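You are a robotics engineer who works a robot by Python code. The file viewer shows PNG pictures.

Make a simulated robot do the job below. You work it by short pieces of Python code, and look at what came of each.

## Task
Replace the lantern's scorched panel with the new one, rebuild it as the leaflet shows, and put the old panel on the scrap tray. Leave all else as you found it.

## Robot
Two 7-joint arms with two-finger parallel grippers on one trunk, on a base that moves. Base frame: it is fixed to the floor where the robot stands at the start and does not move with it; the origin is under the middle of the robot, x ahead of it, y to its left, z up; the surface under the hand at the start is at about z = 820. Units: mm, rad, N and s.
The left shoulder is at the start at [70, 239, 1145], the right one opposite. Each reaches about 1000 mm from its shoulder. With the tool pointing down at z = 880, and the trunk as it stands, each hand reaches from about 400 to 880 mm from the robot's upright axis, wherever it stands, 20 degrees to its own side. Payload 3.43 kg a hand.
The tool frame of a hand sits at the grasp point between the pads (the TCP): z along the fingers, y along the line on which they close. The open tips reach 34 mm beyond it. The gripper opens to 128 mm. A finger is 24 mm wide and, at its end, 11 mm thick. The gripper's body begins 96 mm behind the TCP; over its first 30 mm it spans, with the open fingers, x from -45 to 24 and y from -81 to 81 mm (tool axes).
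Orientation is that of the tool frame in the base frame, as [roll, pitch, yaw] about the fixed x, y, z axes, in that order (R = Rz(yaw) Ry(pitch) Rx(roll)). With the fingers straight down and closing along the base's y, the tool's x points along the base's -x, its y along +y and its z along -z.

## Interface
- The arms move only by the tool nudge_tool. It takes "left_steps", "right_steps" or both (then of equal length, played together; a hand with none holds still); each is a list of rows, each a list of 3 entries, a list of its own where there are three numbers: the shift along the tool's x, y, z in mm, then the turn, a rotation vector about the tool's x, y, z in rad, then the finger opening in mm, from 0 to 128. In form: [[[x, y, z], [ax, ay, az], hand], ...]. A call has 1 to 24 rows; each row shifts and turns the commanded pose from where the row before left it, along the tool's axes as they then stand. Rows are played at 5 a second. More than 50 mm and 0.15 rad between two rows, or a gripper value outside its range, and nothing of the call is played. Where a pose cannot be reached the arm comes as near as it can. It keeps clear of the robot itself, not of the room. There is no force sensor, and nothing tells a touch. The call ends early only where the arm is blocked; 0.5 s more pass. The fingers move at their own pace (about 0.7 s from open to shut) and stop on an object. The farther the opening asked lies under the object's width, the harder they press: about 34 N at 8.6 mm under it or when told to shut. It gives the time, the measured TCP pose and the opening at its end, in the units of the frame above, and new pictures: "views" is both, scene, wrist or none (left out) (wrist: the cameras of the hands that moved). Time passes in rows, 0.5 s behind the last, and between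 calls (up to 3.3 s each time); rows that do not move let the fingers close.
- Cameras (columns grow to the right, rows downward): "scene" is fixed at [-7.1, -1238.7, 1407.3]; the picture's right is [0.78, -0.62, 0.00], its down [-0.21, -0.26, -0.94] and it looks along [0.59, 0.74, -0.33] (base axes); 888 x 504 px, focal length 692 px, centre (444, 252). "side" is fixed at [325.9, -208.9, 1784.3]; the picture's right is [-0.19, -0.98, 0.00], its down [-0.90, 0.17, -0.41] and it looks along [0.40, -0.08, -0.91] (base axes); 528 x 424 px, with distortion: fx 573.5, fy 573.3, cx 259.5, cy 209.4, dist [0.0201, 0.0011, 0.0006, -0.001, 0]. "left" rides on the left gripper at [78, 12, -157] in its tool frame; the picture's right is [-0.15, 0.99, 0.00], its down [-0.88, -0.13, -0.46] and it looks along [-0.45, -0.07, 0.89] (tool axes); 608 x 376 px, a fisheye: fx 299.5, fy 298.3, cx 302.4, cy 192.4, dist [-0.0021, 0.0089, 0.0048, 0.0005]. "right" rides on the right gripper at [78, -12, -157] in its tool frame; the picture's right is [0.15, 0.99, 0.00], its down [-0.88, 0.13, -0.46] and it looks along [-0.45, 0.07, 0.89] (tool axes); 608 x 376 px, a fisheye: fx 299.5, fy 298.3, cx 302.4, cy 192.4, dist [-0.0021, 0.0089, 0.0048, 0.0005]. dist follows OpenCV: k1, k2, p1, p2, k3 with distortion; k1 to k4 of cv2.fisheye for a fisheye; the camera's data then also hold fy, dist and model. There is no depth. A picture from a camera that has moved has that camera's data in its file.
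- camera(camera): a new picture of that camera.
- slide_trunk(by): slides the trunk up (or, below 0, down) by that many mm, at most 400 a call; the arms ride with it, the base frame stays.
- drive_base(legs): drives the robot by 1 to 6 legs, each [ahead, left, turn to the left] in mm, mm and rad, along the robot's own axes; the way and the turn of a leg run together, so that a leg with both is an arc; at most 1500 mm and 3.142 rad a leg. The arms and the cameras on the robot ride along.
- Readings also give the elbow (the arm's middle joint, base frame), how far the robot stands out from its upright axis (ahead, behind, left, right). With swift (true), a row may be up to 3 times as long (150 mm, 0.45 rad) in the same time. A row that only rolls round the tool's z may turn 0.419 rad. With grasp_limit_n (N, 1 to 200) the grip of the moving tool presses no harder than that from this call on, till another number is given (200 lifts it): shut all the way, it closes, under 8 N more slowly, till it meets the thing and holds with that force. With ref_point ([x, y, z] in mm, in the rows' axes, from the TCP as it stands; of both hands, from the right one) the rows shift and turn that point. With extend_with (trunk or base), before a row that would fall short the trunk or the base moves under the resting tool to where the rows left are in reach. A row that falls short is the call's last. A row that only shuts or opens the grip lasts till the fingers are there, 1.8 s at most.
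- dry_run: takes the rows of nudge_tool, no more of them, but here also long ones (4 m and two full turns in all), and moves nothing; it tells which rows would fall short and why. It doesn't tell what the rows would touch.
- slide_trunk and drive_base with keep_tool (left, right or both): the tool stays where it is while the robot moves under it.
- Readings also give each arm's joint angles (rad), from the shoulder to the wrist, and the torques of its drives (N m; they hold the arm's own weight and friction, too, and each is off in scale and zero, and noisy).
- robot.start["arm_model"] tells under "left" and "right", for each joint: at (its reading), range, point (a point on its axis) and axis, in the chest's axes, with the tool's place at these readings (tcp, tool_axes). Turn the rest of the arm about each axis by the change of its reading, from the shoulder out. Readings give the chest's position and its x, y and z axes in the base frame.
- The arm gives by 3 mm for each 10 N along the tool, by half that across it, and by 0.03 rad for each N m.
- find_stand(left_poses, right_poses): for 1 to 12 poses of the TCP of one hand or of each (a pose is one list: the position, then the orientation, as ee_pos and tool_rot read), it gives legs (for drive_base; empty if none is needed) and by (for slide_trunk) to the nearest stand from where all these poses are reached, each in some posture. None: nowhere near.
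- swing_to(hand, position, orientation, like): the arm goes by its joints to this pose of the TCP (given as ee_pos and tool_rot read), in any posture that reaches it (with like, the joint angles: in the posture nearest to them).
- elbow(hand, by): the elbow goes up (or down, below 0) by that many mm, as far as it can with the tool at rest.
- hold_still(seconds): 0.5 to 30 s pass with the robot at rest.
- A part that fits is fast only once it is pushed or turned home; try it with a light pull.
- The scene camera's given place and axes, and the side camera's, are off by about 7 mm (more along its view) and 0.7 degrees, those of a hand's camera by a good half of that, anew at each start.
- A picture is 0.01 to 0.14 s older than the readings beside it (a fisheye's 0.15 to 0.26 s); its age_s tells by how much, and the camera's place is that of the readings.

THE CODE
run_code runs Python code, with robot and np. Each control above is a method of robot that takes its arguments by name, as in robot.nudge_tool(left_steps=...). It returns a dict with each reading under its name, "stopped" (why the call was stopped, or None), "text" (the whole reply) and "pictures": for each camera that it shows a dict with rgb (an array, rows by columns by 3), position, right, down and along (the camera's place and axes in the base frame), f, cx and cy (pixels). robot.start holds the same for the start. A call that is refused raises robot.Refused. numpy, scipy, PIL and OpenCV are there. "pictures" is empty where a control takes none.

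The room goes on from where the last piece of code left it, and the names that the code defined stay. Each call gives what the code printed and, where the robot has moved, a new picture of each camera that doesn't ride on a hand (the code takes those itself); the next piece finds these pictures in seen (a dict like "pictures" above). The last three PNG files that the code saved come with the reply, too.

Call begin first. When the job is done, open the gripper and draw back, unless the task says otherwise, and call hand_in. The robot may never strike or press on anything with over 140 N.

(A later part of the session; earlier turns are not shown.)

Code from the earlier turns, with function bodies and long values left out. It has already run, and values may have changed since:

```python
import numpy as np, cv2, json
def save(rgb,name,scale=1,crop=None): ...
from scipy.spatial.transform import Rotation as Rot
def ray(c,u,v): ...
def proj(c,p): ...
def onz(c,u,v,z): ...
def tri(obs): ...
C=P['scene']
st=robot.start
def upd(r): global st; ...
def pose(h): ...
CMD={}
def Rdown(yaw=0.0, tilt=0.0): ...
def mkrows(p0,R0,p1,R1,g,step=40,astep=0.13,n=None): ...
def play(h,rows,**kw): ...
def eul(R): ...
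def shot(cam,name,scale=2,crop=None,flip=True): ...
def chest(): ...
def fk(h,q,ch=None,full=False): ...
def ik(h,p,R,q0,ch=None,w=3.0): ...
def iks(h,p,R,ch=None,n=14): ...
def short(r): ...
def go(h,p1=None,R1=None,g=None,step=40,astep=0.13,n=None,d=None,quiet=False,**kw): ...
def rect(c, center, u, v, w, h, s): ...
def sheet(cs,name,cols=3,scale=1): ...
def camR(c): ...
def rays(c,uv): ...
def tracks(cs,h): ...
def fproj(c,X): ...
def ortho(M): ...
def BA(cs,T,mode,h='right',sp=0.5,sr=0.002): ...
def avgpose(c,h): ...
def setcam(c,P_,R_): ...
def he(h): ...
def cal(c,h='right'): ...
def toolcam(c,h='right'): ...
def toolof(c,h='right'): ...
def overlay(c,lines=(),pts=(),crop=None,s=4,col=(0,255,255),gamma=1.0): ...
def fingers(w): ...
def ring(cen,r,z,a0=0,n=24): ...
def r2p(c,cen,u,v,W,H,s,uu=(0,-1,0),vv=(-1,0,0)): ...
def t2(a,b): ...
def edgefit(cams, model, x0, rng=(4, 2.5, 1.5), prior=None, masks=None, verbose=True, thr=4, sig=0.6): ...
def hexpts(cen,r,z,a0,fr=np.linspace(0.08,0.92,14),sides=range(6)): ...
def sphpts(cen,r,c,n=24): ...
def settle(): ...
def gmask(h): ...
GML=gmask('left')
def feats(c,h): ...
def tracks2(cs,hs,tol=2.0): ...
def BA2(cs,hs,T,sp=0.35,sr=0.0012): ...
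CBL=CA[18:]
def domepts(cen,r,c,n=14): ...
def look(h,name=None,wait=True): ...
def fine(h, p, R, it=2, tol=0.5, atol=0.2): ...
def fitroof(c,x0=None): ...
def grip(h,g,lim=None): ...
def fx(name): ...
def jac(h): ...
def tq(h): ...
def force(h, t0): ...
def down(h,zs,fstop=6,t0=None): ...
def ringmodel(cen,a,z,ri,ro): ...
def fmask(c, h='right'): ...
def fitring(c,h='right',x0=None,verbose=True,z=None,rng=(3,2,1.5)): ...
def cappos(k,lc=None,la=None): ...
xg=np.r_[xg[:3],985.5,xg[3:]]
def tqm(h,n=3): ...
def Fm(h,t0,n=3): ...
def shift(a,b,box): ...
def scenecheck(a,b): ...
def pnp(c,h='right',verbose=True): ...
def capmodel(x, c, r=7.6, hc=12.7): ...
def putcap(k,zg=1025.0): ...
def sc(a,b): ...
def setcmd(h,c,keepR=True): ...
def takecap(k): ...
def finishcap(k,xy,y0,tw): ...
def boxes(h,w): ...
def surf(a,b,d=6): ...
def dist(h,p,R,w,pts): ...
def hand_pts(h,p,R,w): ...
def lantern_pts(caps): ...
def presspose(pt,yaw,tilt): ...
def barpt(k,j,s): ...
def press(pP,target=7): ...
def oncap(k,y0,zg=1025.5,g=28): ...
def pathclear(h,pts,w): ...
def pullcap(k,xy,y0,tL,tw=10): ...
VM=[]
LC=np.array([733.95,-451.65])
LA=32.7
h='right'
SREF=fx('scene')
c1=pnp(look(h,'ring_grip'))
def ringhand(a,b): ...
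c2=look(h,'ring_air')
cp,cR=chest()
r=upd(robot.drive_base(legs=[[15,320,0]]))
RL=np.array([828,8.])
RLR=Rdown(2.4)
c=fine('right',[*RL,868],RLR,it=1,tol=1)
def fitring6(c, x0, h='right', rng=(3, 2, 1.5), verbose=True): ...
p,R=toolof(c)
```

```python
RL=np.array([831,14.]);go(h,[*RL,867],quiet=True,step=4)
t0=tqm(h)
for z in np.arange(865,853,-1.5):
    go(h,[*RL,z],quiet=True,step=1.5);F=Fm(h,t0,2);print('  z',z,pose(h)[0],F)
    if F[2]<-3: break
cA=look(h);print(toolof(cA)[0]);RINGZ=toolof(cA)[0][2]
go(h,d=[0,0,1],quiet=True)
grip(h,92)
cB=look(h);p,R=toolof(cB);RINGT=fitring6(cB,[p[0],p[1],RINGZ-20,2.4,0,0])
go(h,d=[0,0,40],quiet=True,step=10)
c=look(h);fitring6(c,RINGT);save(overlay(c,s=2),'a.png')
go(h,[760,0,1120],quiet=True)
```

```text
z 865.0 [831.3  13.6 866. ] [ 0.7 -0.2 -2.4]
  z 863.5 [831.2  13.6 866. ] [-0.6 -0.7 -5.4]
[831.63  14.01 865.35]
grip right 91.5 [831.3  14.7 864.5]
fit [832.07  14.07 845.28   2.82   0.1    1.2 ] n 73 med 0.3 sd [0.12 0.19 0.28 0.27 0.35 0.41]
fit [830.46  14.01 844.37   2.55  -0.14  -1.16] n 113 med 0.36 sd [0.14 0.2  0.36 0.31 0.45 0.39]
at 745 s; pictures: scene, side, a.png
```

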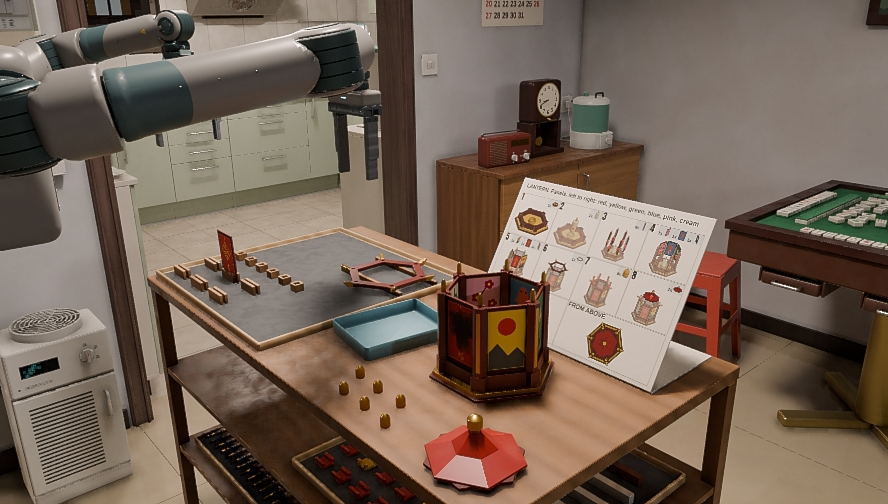

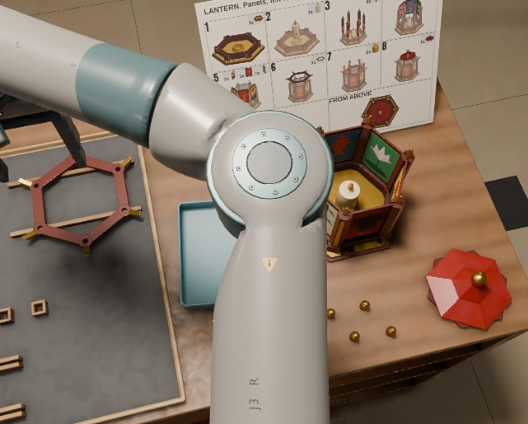

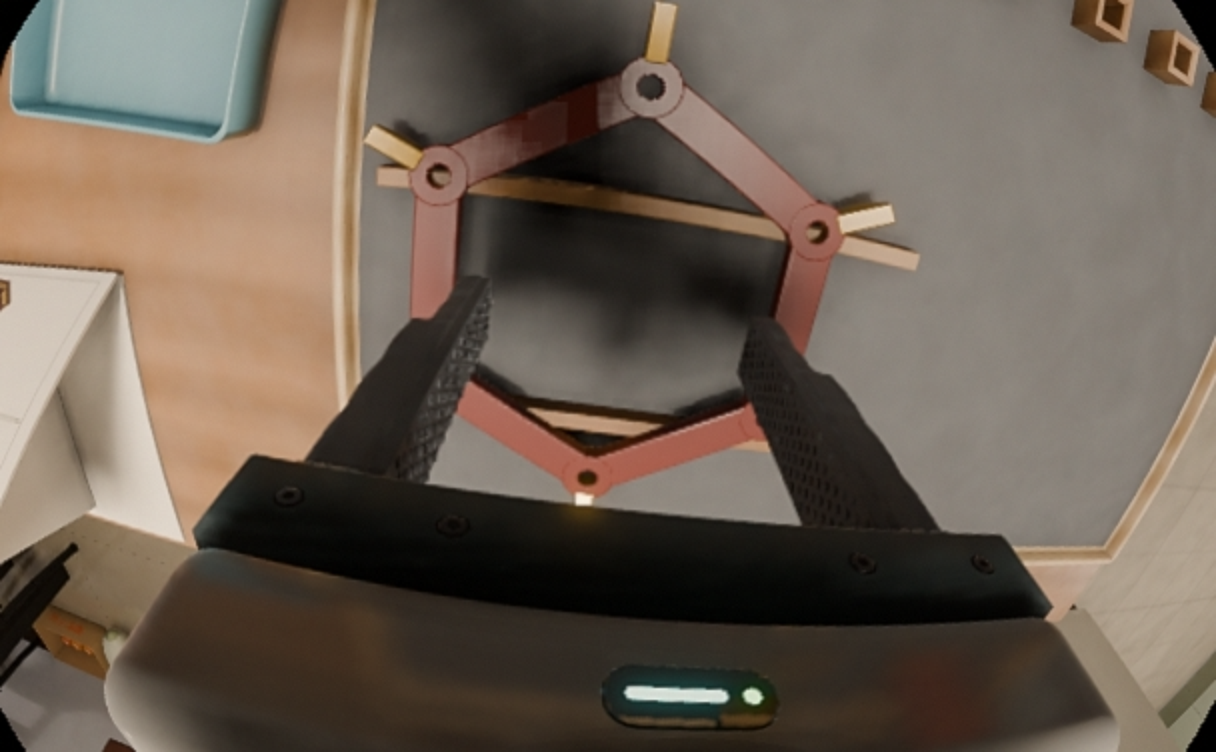

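```python
go('right',[700,-130,1130],quiet=True)
r=upd(robot.drive_base(legs=[[-2,-345,-0.003]]));print(st['robot x, y, heading'],r['stopped']);CMD['right']=pose('right');CMD['left']=pose('left')
PA=LA+150   # outward normal of the scorched panel, degrees
nP=np.array([np.cos(np.radians(PA)),np.sin(np.radians(PA)),0]);tP=np.array([-nP[1],nP[0],0])
PC=np.r_[LC,0]+73.7*nP;print(PC,nP,tP)
V3=[]
for p,y in(([735,-452,1050],0),([700,-500,1050],-87.4),([680,-452,1050],-177.4),([680,-410,1050],-267)):
    go('right',p,Rdown(y),g=128,grasp_limit_n=200,quiet=True);V3.append(pnp(look('right')))
go('right',[680,-450,1100],Rdown(-180),quiet=True);go('right',[720,-560,1120],Rdown(-90),quiet=True)
save(np.hstack([rect(c,[PC[0]+10,PC[1],976],[0,-1,0],[-1,0,0],140,70,6) for c in V3[:2]]),'a.png')
save(np.hstack([rect(c,[PC[0]+10,PC[1],976],[0,-1,0],[-1,0,0],140,70,6) for c in V3[2:]]),'b.png')
sheet(V3,'c.png',2,1.5)
```

```text
[62.2, -279.8, -0.002] None
[ 660.33 -455.12    0.  ] [-1.   -0.05  0.  ] [ 0.05 -1.    0.  ]
pnp n 50 med 0.31 corr [ 0.56 -0.93  0.3   0.39  0.2   0.29] sd [0.23 0.18 0.3 ] tool [ 734.51 -450.89 1050.93]
pnp n 211 med 0.26 corr [-0.17 -0.26 -0.33  1.02  0.08 -0.7 ] sd [0.16 0.25 0.26] tool [ 700.21 -500.58 1050.65]
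pnp n 7 med 0.4 corr [ 0.21  0.29 -0.08  0.5  -0.18  0.12] sd [0.38 0.46 0.41] tool [ 681.12 -452.84 1051.4 ]
pnp n 220 med 0.32 corr [ 0.93 -0.77  0.15 -1.39  0.36 -0.37] sd [0.18 0.26 0.27] tool [ 679.79 -409.36 1052.12]
at 768 s; pictures: scene, side, a.png, b.png, c.png
```

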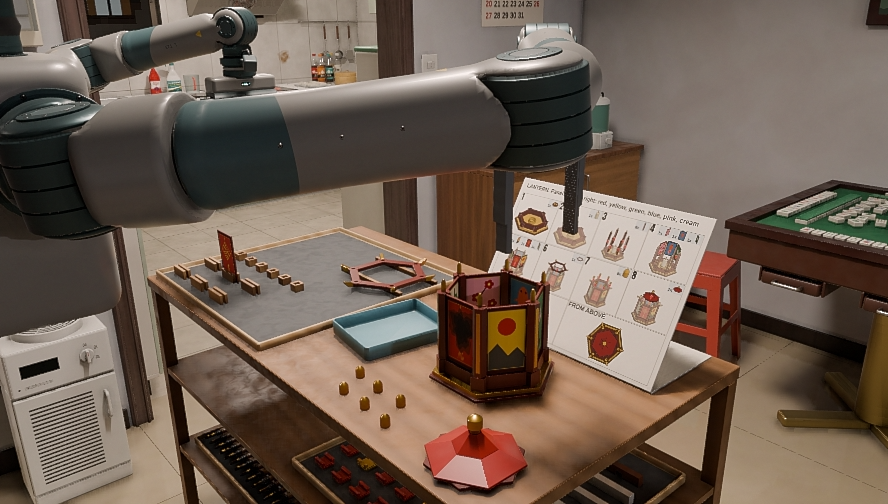

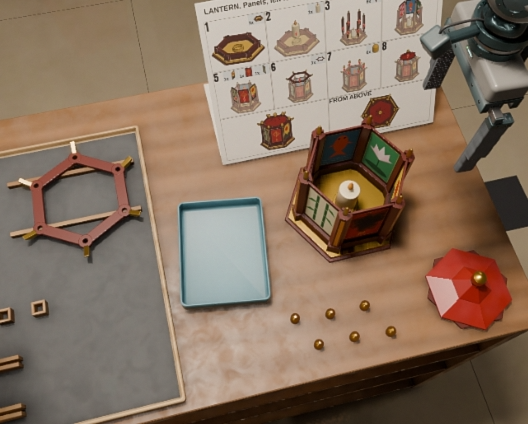

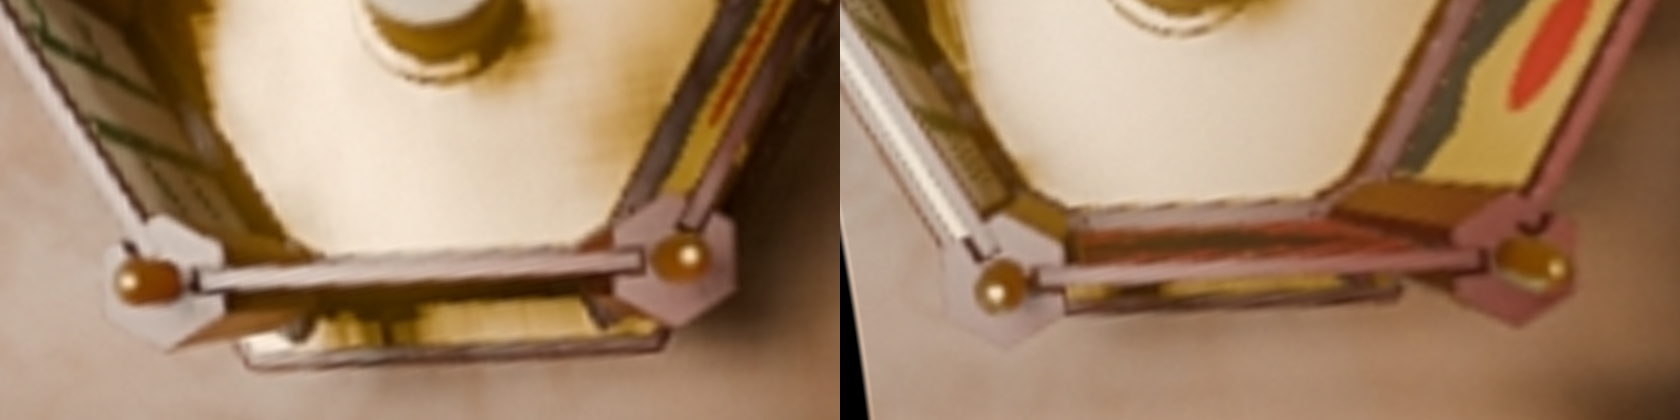

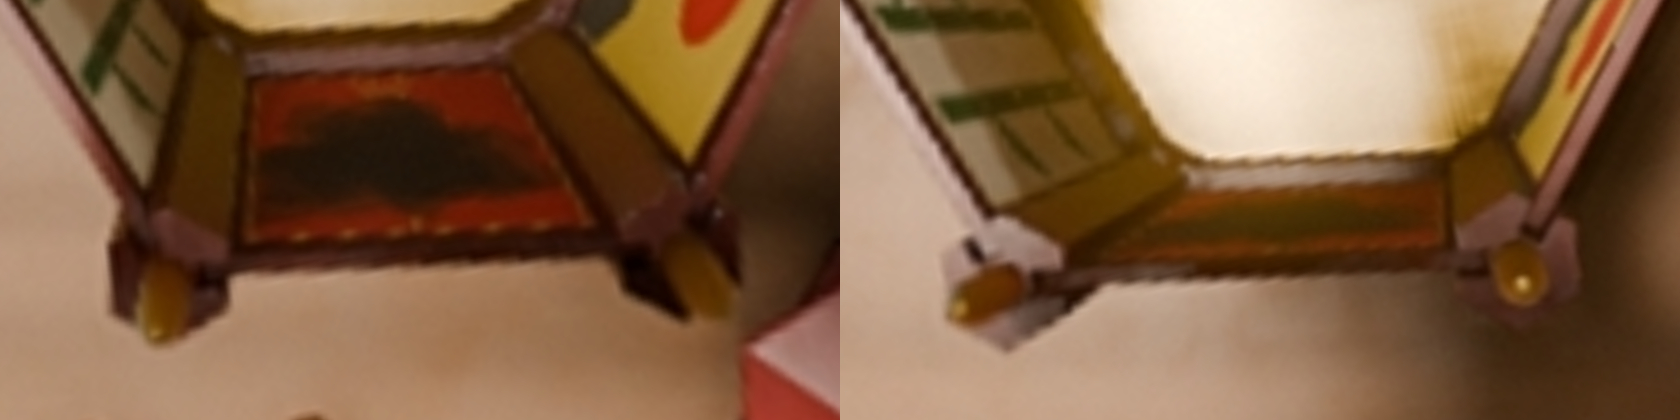

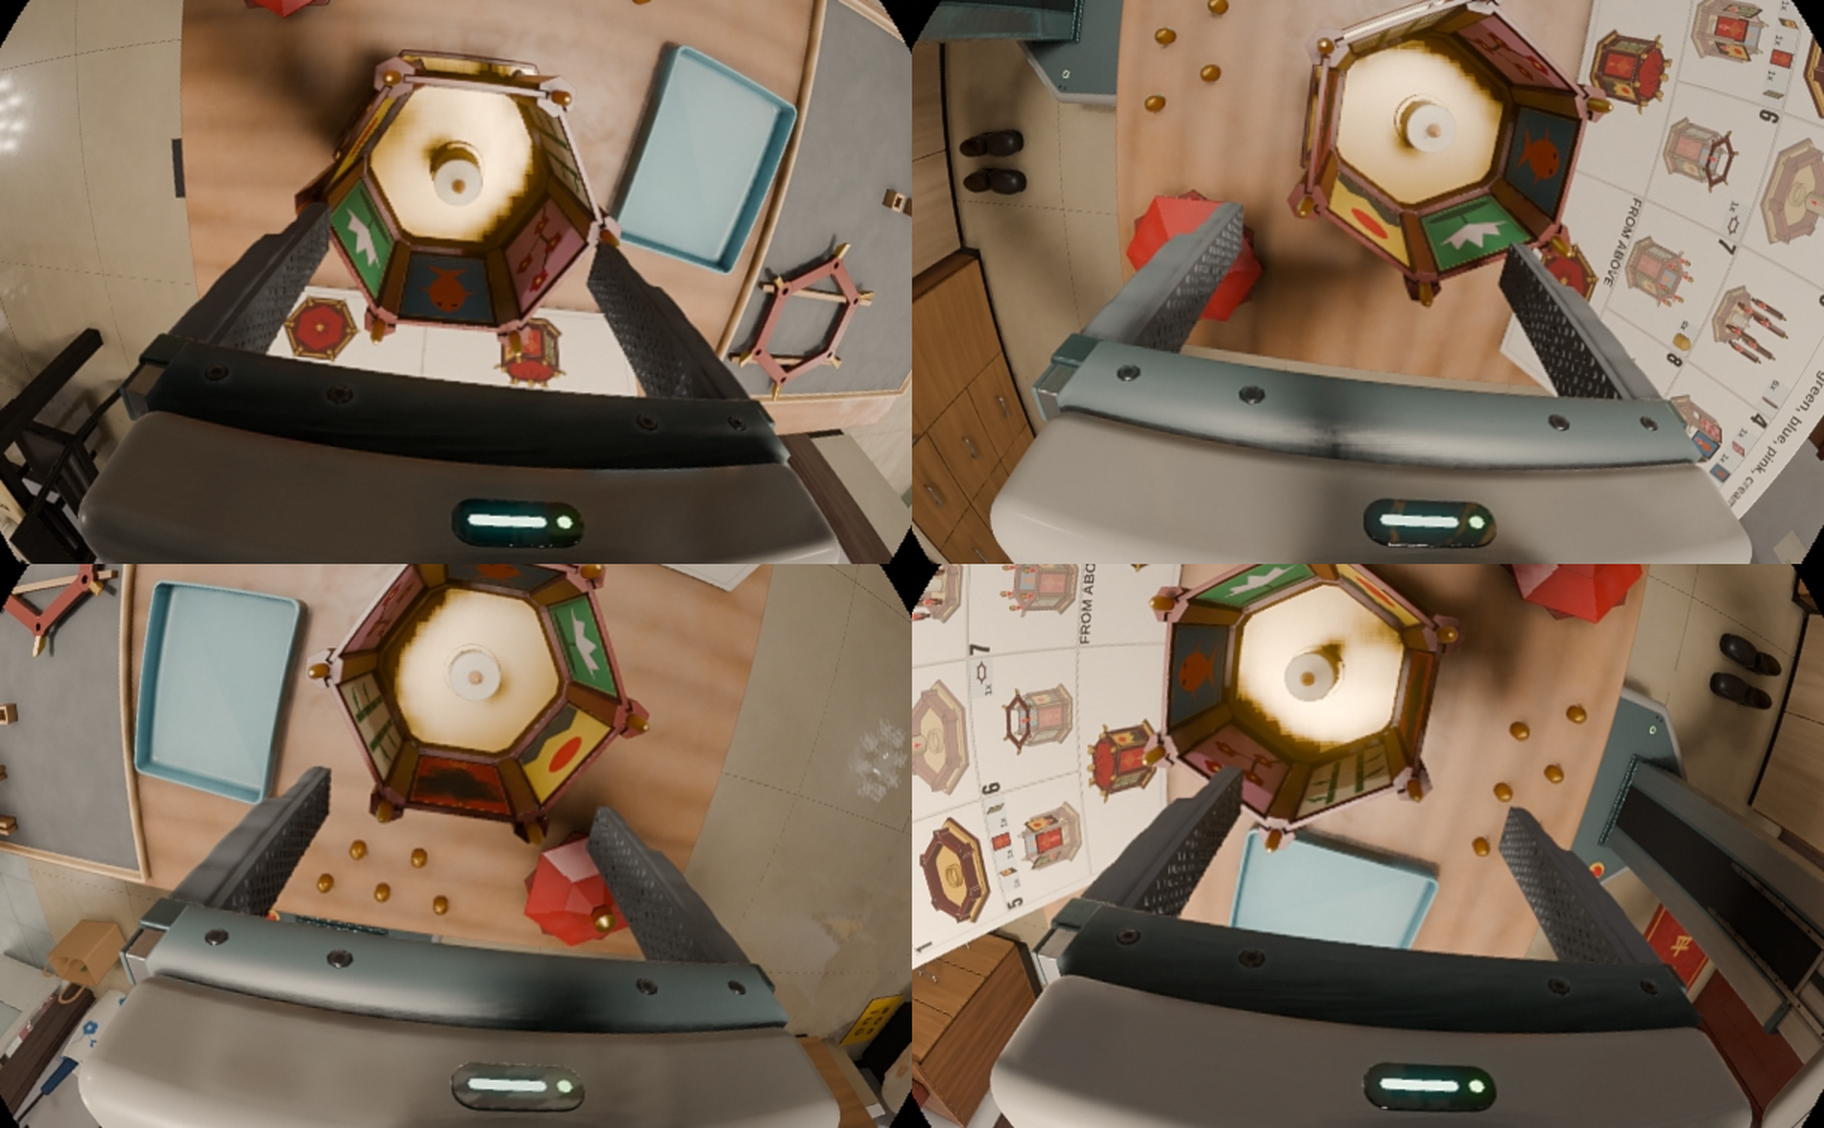

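```python
def seg(a,b,n=10,m=0.12):
    a=np.array(a,float);b=np.array(b,float);f=np.linspace(m,1-m,n)[:,None]
    return a*(1-f)+b*f,np.tile((b-a)/np.linalg.norm(b-a),(n,1))
def cat(L): return np.vstack([l[0] for l in L]),np.vstack([l[1] for l in L])
def Rz(a): return Rot.from_euler('z',a,degrees=True).as_matrix()
def rackmodel(x,c):
    # x,y,ztop,angle,half gap,half outer,half length
    R=Rz(x[3]);o=np.array(x[:3]);L=[]
    for s in(1,-1):
        L+=[seg([s*x[4],-x[6],0],[s*x[4],x[6],0]),seg([s*x[5],-x[6],0],[s*x[5],x[6],0])]
        for e in(1,-1): L.append(seg([s*x[4],e*x[6],0],[s*x[5],e*x[6],0],3,0.25))
    Pt,Tn=cat(L);return Pt@R.T+o,Tn@R.T
RV=[VM[2],VM[3],VM[4],CBL[9],CBL[11],CBL[13]]
xk1=edgefit(RV,rackmodel,[560.7,155.8,842,2.4,2.4,9.6,30.3],rng=(2,1.5,1),masks=GML)
def boxedges(c,o,R,hw,H,t,top=True):
    # silhouette-like edges of an upright thin panel; o = middle of the top face; local x = normal, y = width
    cl=R.T@(c['position']-o);sx=np.sign(cl[0]);L=[seg([t/2,-hw,0],[t/2,hw,0]),seg([-t/2,-hw,0],[-t/2,hw,0])]
    for e in(1,-1):
        xx=-sx*t/2 if e*cl[1]>hw else sx*t/2
        L.append(seg([xx,e*hw,0],[xx,e*hw,-H]))
        if e*cl[1]>hw: pass
    Pt,Tn=cat(L);return Pt@R.T+o,Tn@R.T
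def panmodel(x,c): return boxedges(c,np.array(x[:3]),Rz(x[3])@Rot.from_rotvec(np.radians([0,x[5],0])).as_matrix(),x[4],80,3.0)
pa,e=tri([r2p(VM[4],[520,230,842],482,962-640,880,640,4),r2p(VM[3],[520,230,842],1352-880,18,880,640,4),r2p(VM[2],[520,230,842],295,135,880,640,4)]);print(pa,e)
pb,e=tri([r2p(VM[4],[520,230,842],55,981-640,880,640,4),r2p(VM[5],[520,230,842],1187-880,840-640,880,640,4)]);print(pb,e)
PV=[VM[3],VM[4],CBL[12],CBL[13],CBL[14],VM[2],VM[5]]
xn=edgefit(PV,panmodel,[*(pa+pb)/2,2.4,36.5,0],rng=(2.5,1.5,1),masks=GML)
def topmodel(x,c):
    R=Rz(x[3]);Pt,Tn=cat([seg([s*x[4]/2,-30,0],[s*x[4]/2,30,0],14,0.02) for s in(1,-1)]);return Pt@R.T+[x[0],PC[1],x[2]],Tn@R.T
xo_=edgefit([V3[0],V3[1]],lambda x,c:topmodel([x[0],0,975,x[1],x[2]],c),[660.3,2.7,3],rng=(1.5,1,1))
def outline(o,R,hw,H,t=3.0):
    return [np.array([[s*t/2,-hw,0],[s*t/2,hw,0],[s*t/2,hw,-H],[s*t/2,-hw,-H],[s*t/2,-hw,0]])@R.T+o for s in(1,-1)]
Rn=Rz(xn[3])@Rot.from_rotvec(np.radians([0,xn[5],0])).as_matrix()
ims=[]
for c in (VM[2],VM[3],VM[4],VM[5]):
    q=proj(c,xn[:3]-[0,0,50]);ims.append(overlay(c,outline(xn[:3],Rn,xn[4],xn[2]-821),crop=(int(q[0])-80,int(q[1])-70,int(q[0])+80,int(q[1])+70),s=5))
sheet(ims,'a.png',2)
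```

```text
fit [561.45 156.34 844.27   2.45   2.21   9.    30.08] n 256 med 0.21 sd [0.06 0.13 0.35 0.23 0.09 0.08 0.13]
[555.71 219.04 940.28] [array([ 0.5, -0. ]), array([ 0.5, -0.3]), array([-0.3,  0.1])]
[552.85 293.87 940.56] [array([-0.2, -0.3]), array([-0.3,  0.2])]
fit [553.41 256.67 938.3    1.94  36.98  -2.03] n 222 med 0.23 sd [0.07 0.1  0.25 0.15 0.1  0.17]
fit [660.4    2.6    3.51] n 41 med 0.19 sd [0.1  0.29 0.19]
at 768 s; pictures: a.png
```

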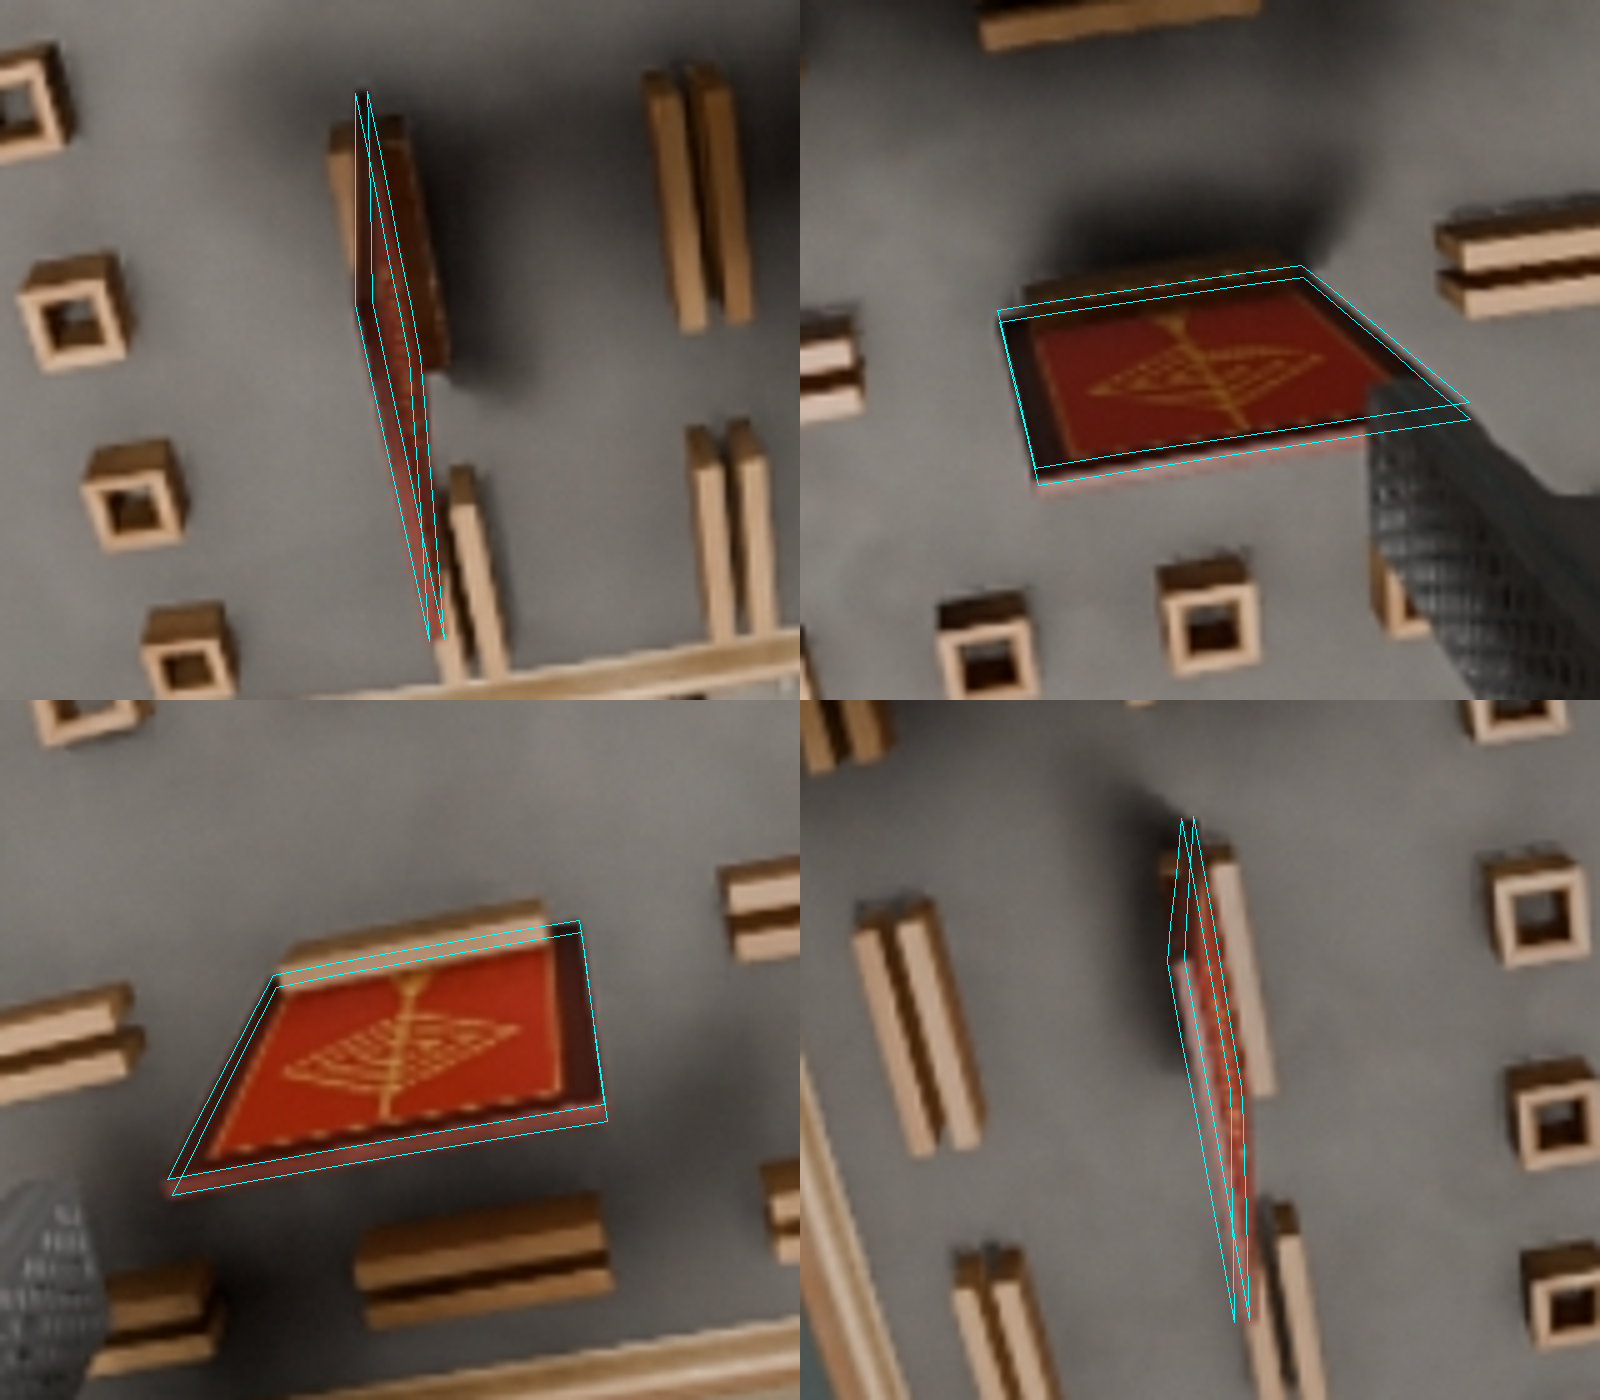

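```python
go('right',[620,-780,1180],Rdown(-60),quiet=True)
h='left';RPn=Rdown(LA+60);PXY=np.array([660.35,-455.1])
go(h,[620,-150,1150],RPn,g=24,quiet=True)
go(h,[*PXY,1130],quiet=True)
print(st['left_joint angles'])
go(h,[*PXY,1025],quiet=True,step=20)
c=fine(h,[*PXY,1022],RPn,it=2,tol=0.6,atol=0.25);c=pnp(c,h)
def hexmodel(x,c):
    # top faces of the six panels
    L=[]
    for k in range(6):
        R=Rz(x[2]+30+60*k)
        for s in(1,-1):
            a,b=seg([73.65+s*1.6,-30,0],[73.65+s*1.6,30,0],8,0.02);L.append((a@R.T+[x[0],x[1],975],b@R.T))
    return cat(L)
x=edgefit([c],hexmodel,[*LC,LA],rng=(1.5,1,1),masks=fmask(c,h))
save(overlay(c,outline(np.r_[PXY,975],Rz(LA-30),37.2,118),crop=(200,20,400,260),s=5),'a.png')
```

```text
[1.735, -0.148, -1.536, 1.187, -1.428, 1.644, -0.176]
  fine left err [-0.93 -2.23  1.94] [ 0.23 -0.04  0.16]
  fine left err [-0.77  1.75  0.37] [-0.08  0.33 -0.31]
  fine left err [ 0.52 -0.16  0.17] [ 0.1  -0.35  0.15]
pnp n 172 med 0.25 corr [-0.15 -0.09  0.03 -0.86  0.3   0.19] sd [0.16 0.27 0.31] tool [ 660.72 -455.35 1022.2 ]
fit [ 733.36 -452.02   32.63] n 67 med 0.33 sd [0.16 0.11 0.29]
at 780 s; pictures: scene, side, a.png
```

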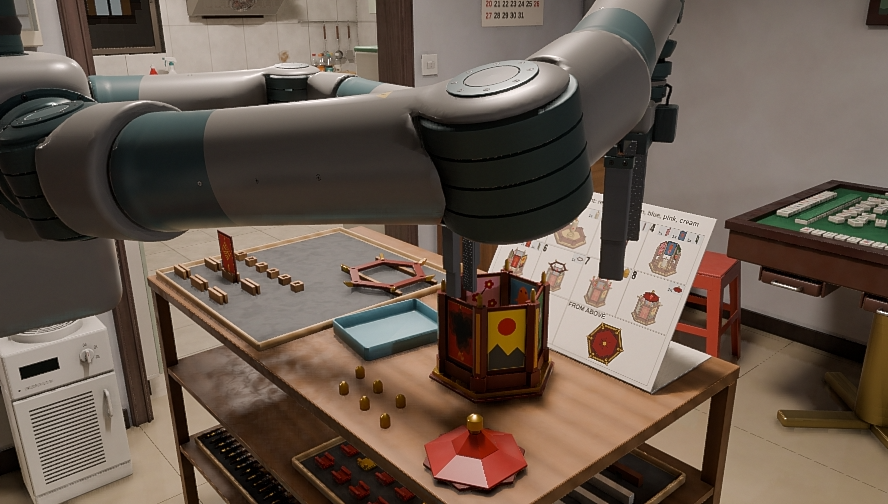

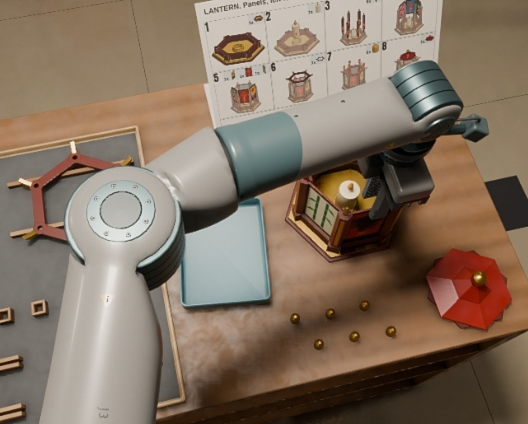

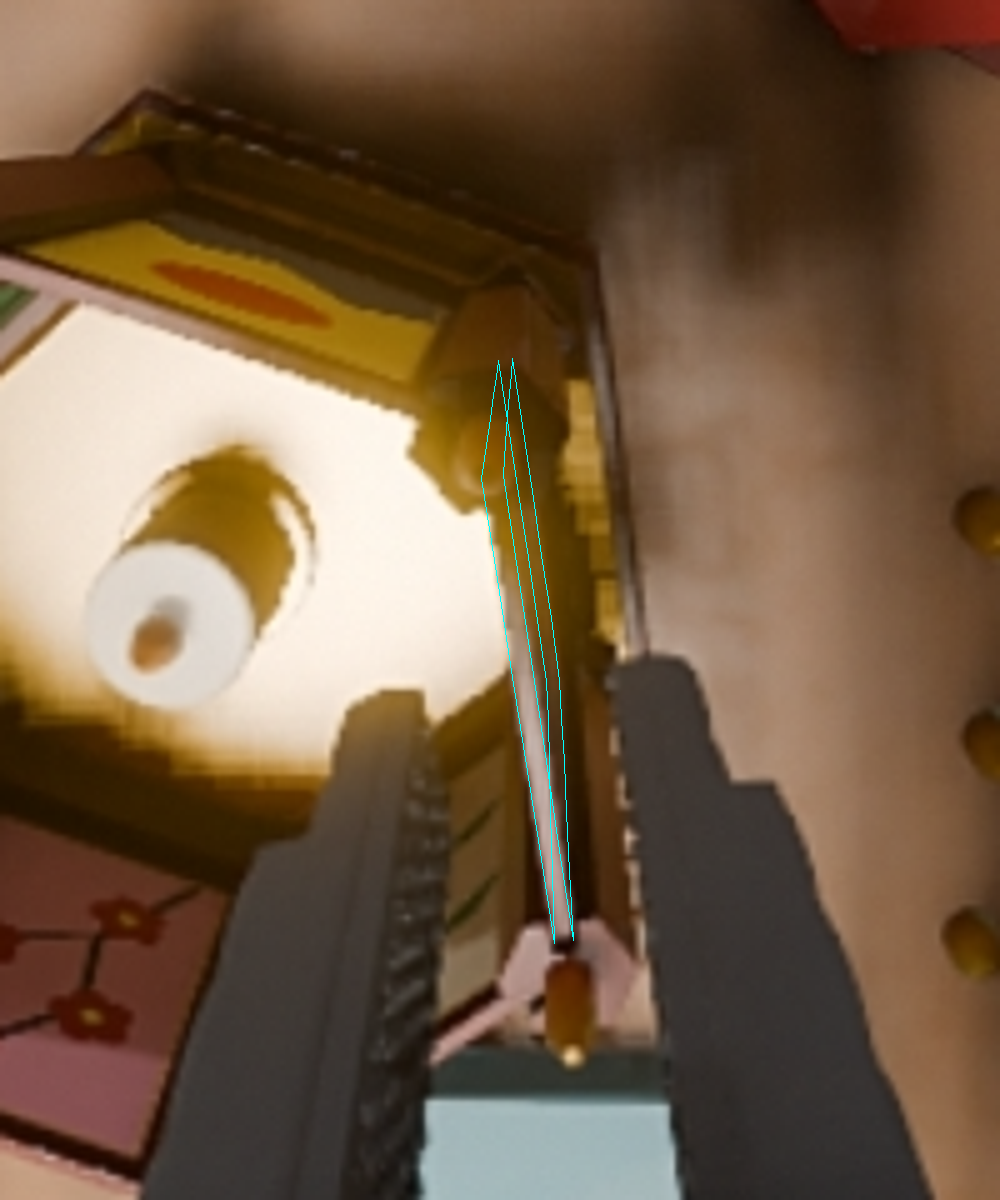

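```python
go(h,[*PXY,990],quiet=True,step=7)
c=pnp(look(h),h);p,R=toolof(c,h);print(np.degrees(Rot.from_matrix(R@RPn.T).as_rotvec()))
t0=tqm(h);SREF=fx('scene')
SB={'sun':(490,312,525,342),'base':(432,378,545,402),'red':(448,325,472,362),'post3':(472,330,485,378),'post4':(532,335,543,374),'post2':(434,345,447,375),'peg3':(475,288,485,304)}
grip(h,12,20);grip(h,0,20)
c1=pnp(look(h,'old_grip'),h);p,R=toolof(c1,h);print(np.degrees(Rot.from_matrix(R@RPn.T).as_rotvec()),Fm(h,t0));sc(SREF,fx('scene'))
OLDG=(p,R)
for dz in(2.5,6):
    go(h,[*PXY,990+dz],n=3);print(Fm(h,t0,2));sc(SREF,fx('scene'))
save(np.hstack([overlay(x,crop=(415,245,575,410),s=5,gamma=0.7) for x in(SREF,fx('scene'))]),'b.png')
save(overlay(look(h),crop=(200,20,400,260),s=4),'a.png')
```

```text
pnp n 123 med 0.28 corr [-0.44 -0.01 -0.66 -1.23  0.52  1.68] sd [0.19 0.28 0.32] tool [ 661.04 -456.21  990.59]
[ 0.01 -0.33  0.16]
grip left 11.8 [ 660.6 -456.6  990.4]
grip left 2.7 [ 660.1 -456.2  990.5]
pnp n 120 med 0.32 corr [-0.16  0.02 -0.64 -0.42  0.61  0.62] sd [0.2  0.28 0.33] tool [ 660.65 -455.72  990.35]
[-0.01 -0.32  0.15] [ 0.7  0.1 -0.2]
   scene {'sun': [0.0, -0.0], 'base': [-0.1, 0.0], 'red': [0.2, -0.2], 'post3': [0.1, -0.0], 'post4': [0.0, -0.0], 'post2': [0.1, 0.1], 'peg3': [-0.2, -0.0]}
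left at [ 661.1 -455.1  993.3] err [0.75 0.   0.8 ] rot err(deg) [ 0.02 -0.38  0.15] w 2.7
[0.3 0.2 0.7]
   scene {'sun': [0.0, 0.0], 'base': [-0.1, 0.0], 'red': [0.4, -1.4], 'post3': [0.1, 0.0], 'post4': [0.0, -0.0], 'post2': [0.1, 0.1], 'peg3': [-0.4, 0.0]}
left at [ 659.4 -455.4  996.4] err [-0.95 -0.3   0.4 ] rot err(deg) [ 0.02 -0.38  0.15] w 2.7
[-0.1  0.1  0.4]
   scene {'sun': [0.0, -0.0], 'base': [-0.1, 0.1], 'red': [-0.2, -3.7], 'post3': [0.1, 0.1], 'post4': [0.0, -0.1], 'post2': [0.1, 0.1], 'peg3': [-0.3, 0.0]}
at 793 s; pictures: scene, side, b.png, a.png
```

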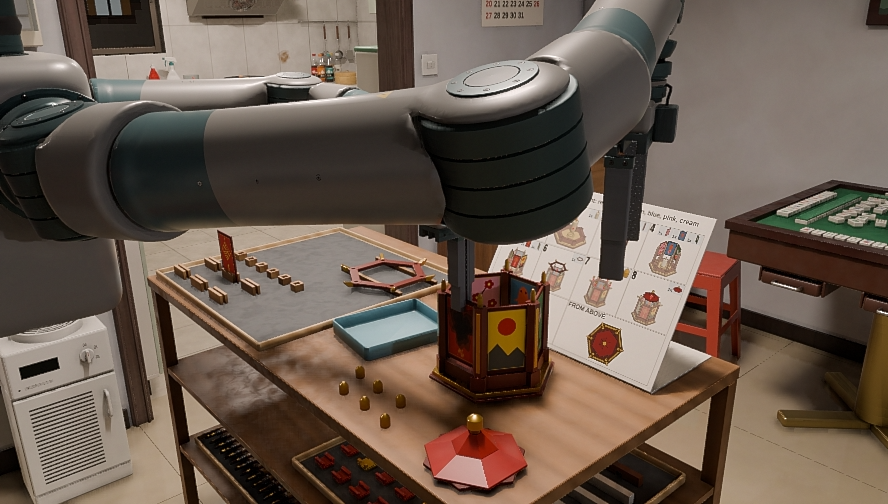

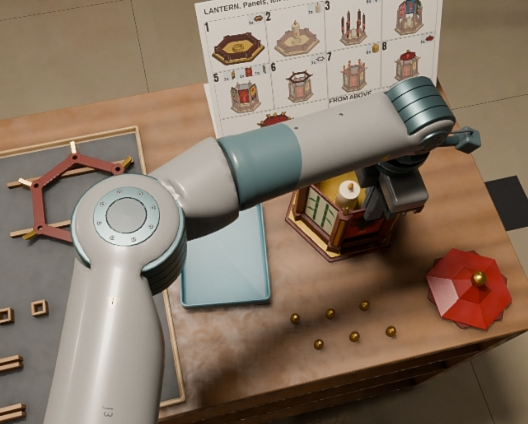

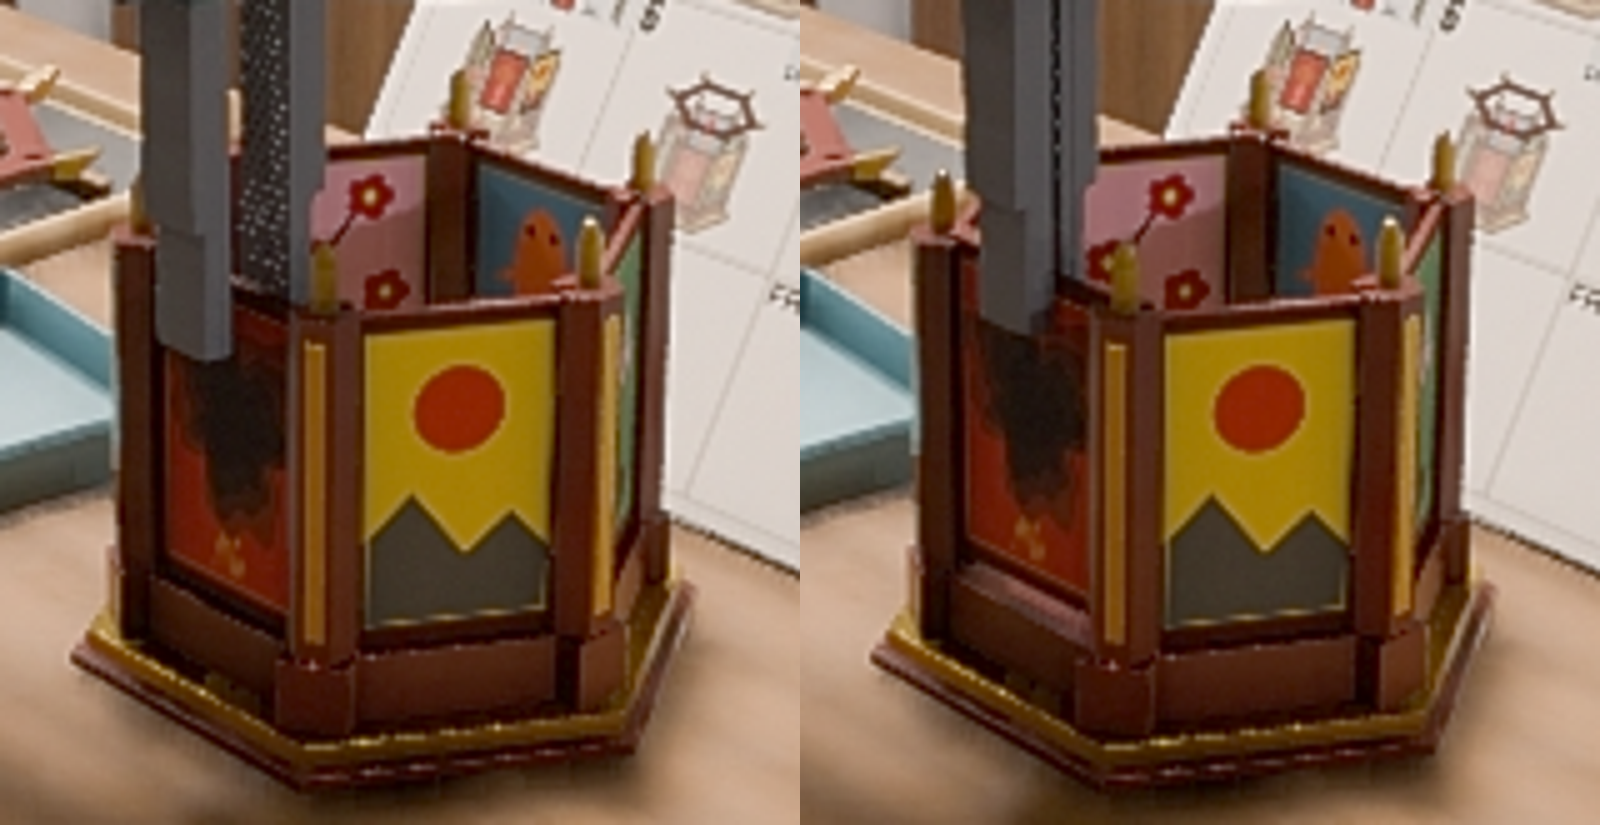

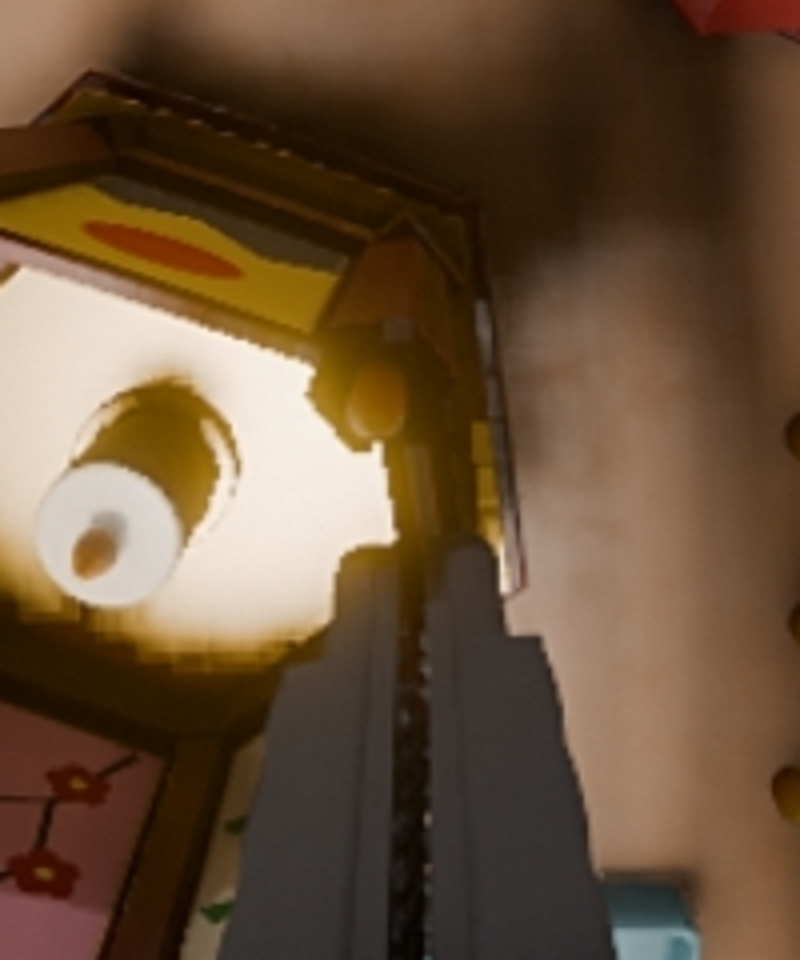

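```python
LOG=[]
for z in list(range(1004,1110,13))+[1114,1126,1140]:
    go(h,[*PXY,z],n=4,quiet=True);o=sc(SREF,fx('scene'));print(z,pose(h)[0])
    if z in(1095,1114): LOG.append(pnp(look(h),h))
    if min(o['sun'][1],o['post3'][1],o['post2'][1])<-0.8: raise RuntimeError('frame follows')
c=pnp(look(h,'old_air'),h)
save(np.hstack([overlay(x,crop=(415,170,575,410),s=4,gamma=0.7) for x in(SREF,fx('scene'))]),'b.png')
save(np.hstack([overlay(x,crop=(240,40,360,200),s=5,gamma=0.7) for x in LOG+[c]]),'a.png')
```

```text
scene {'sun': [-0.1, -0.1], 'base': [-0.0, 0.0], 'red': [-0.0, -7.9], 'post3': [0.4, 0.2], 'post4': [0.0, -0.1], 'post2': [0.1, 0.2], 'peg3': [0.1, -0.3]}
1004 [ 660.7 -454.8 1005.6]
   scene {'sun': [-0.1, -0.1], 'base': [0.0, 0.3], 'red': [2.4, 7.6], 'post3': [0.6, 0.5], 'post4': [0.0, -0.0], 'post2': [0.1, 0.1], 'peg3': [-0.4, -0.5]}
1017 [ 660.6 -454.7 1017. ]
   scene {'sun': [0.0, -0.0], 'base': [-0.1, 0.1], 'red': None, 'post3': [0.6, 0.6], 'post4': [0.0, -0.0], 'post2': [0.1, 0.2], 'peg3': [1.3, 1.3]}
1030 [ 659.6 -455.5 1030.8]
   scene {'sun': [0.1, 0.0], 'base': [0.0, -0.0], 'red': None, 'post3': [0.7, 0.7], 'post4': [0.0, -0.1], 'post2': [0.1, 0.2], 'peg3': [1.4, 0.5]}
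1043 [ 660.6 -455.  1043.1]
   scene {'sun': [0.0, -0.0], 'base': [0.1, -0.1], 'red': [1.9, 8.5], 'post3': [0.6, 0.5], 'post4': [0.0, -0.0], 'post2': [0.1, 0.2], 'peg3': [1.6, -1.3]}
1056 [ 659.6 -454.9 1055. ]
   scene {'sun': [0.0, 0.0], 'base': [0.2, -0.1], 'red': [1.9, 8.6], 'post3': [0.6, 0.5], 'post4': [0.0, -0.0], 'post2': [0.1, 0.2], 'peg3': [1.5, -1.1]}
1069 [ 659.7 -456.6 1067.9]
   scene {'sun': [0.0, -0.0], 'base': [0.3, -0.1], 'red': [1.9, 8.7], 'post3': [0.7, 0.7], 'post4': [0.0, 0.0], 'post2': [0.1, 0.2], 'peg3': [1.3, -0.0]}
1082 [ 659.4 -455.5 1080.8]
   scene {'sun': [0.0, 0.0], 'base': [0.4, -0.1], 'red': [1.9, 8.7], 'post3': [0.6, 0.4], 'post4': [0.0, 0.0], 'post2': [0.1, 0.2], 'peg3': [1.6, -1.3]}
1095 [ 658.9 -456.4 1092.5]
pnp n 277 med 0.23 corr [ 0.06 -0.16 -0.08 -0.2   0.08 -0.31] sd [0.13 0.15 0.17] tool [ 659.7  -455.89 1093.49]
   scene {'sun': [0.0, -0.0], 'base': [0.5, -0.2], 'red': [1.9, 8.8], 'post3': [0.6, 0.2], 'post4': [0.0, 0.1], 'post2': [0.1, 0.2], 'peg3': [1.1, 0.4]}
1108 [ 659.2 -455.5 1106.9]
   scene {'sun': [0.0, -0.0], 'base': [0.5, -0.2], 'red': [1.9, 8.8], 'post3': [0.6, 0.3], 'post4': [0.0, -0.0], 'post2': [0.1, 0.2], 'peg3': [1.5, -0.5]}
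1114 [ 659.8 -456.1 1112. ]
pnp n 280 med 0.22 corr [-0.28 -0.54 -0.14  0.04 -0.39  0.1 ] sd [0.13 0.16 0.18] tool [ 659.58 -455.77 1112.31]
   scene {'sun': [0.0, -0.0], 'base': [0.6, -0.2], 'red': [1.9, 8.8], 'post3': [0.7, 0.6], 'post4': [0.0, 0.0], 'post2': [0.1, 0.2], 'peg3': [1.1, -0.9]}
1126 [ 659.7 -456.6 1123.5]
   scene {'sun': [0.0, 0.0], 'base': [0.6, -0.2], 'red': [1.9, 8.8], 'post3': [0.7, 0.5], 'post4': [0.0, -0.0], 'post2': [0.1, 0.2], 'peg3': [-0.2, 0.1]}
1140 [ 659.2 -455.7 1138.9]
pnp n 282 med 0.21 corr [-0.46 -0.66  0.39 -0.24  0.29 -0.5 ] sd [0.16 0.2  0.2 ] tool [ 659.31 -455.69 1138.76]
at 810 s; pictures: scene, side, b.png, a.png
```

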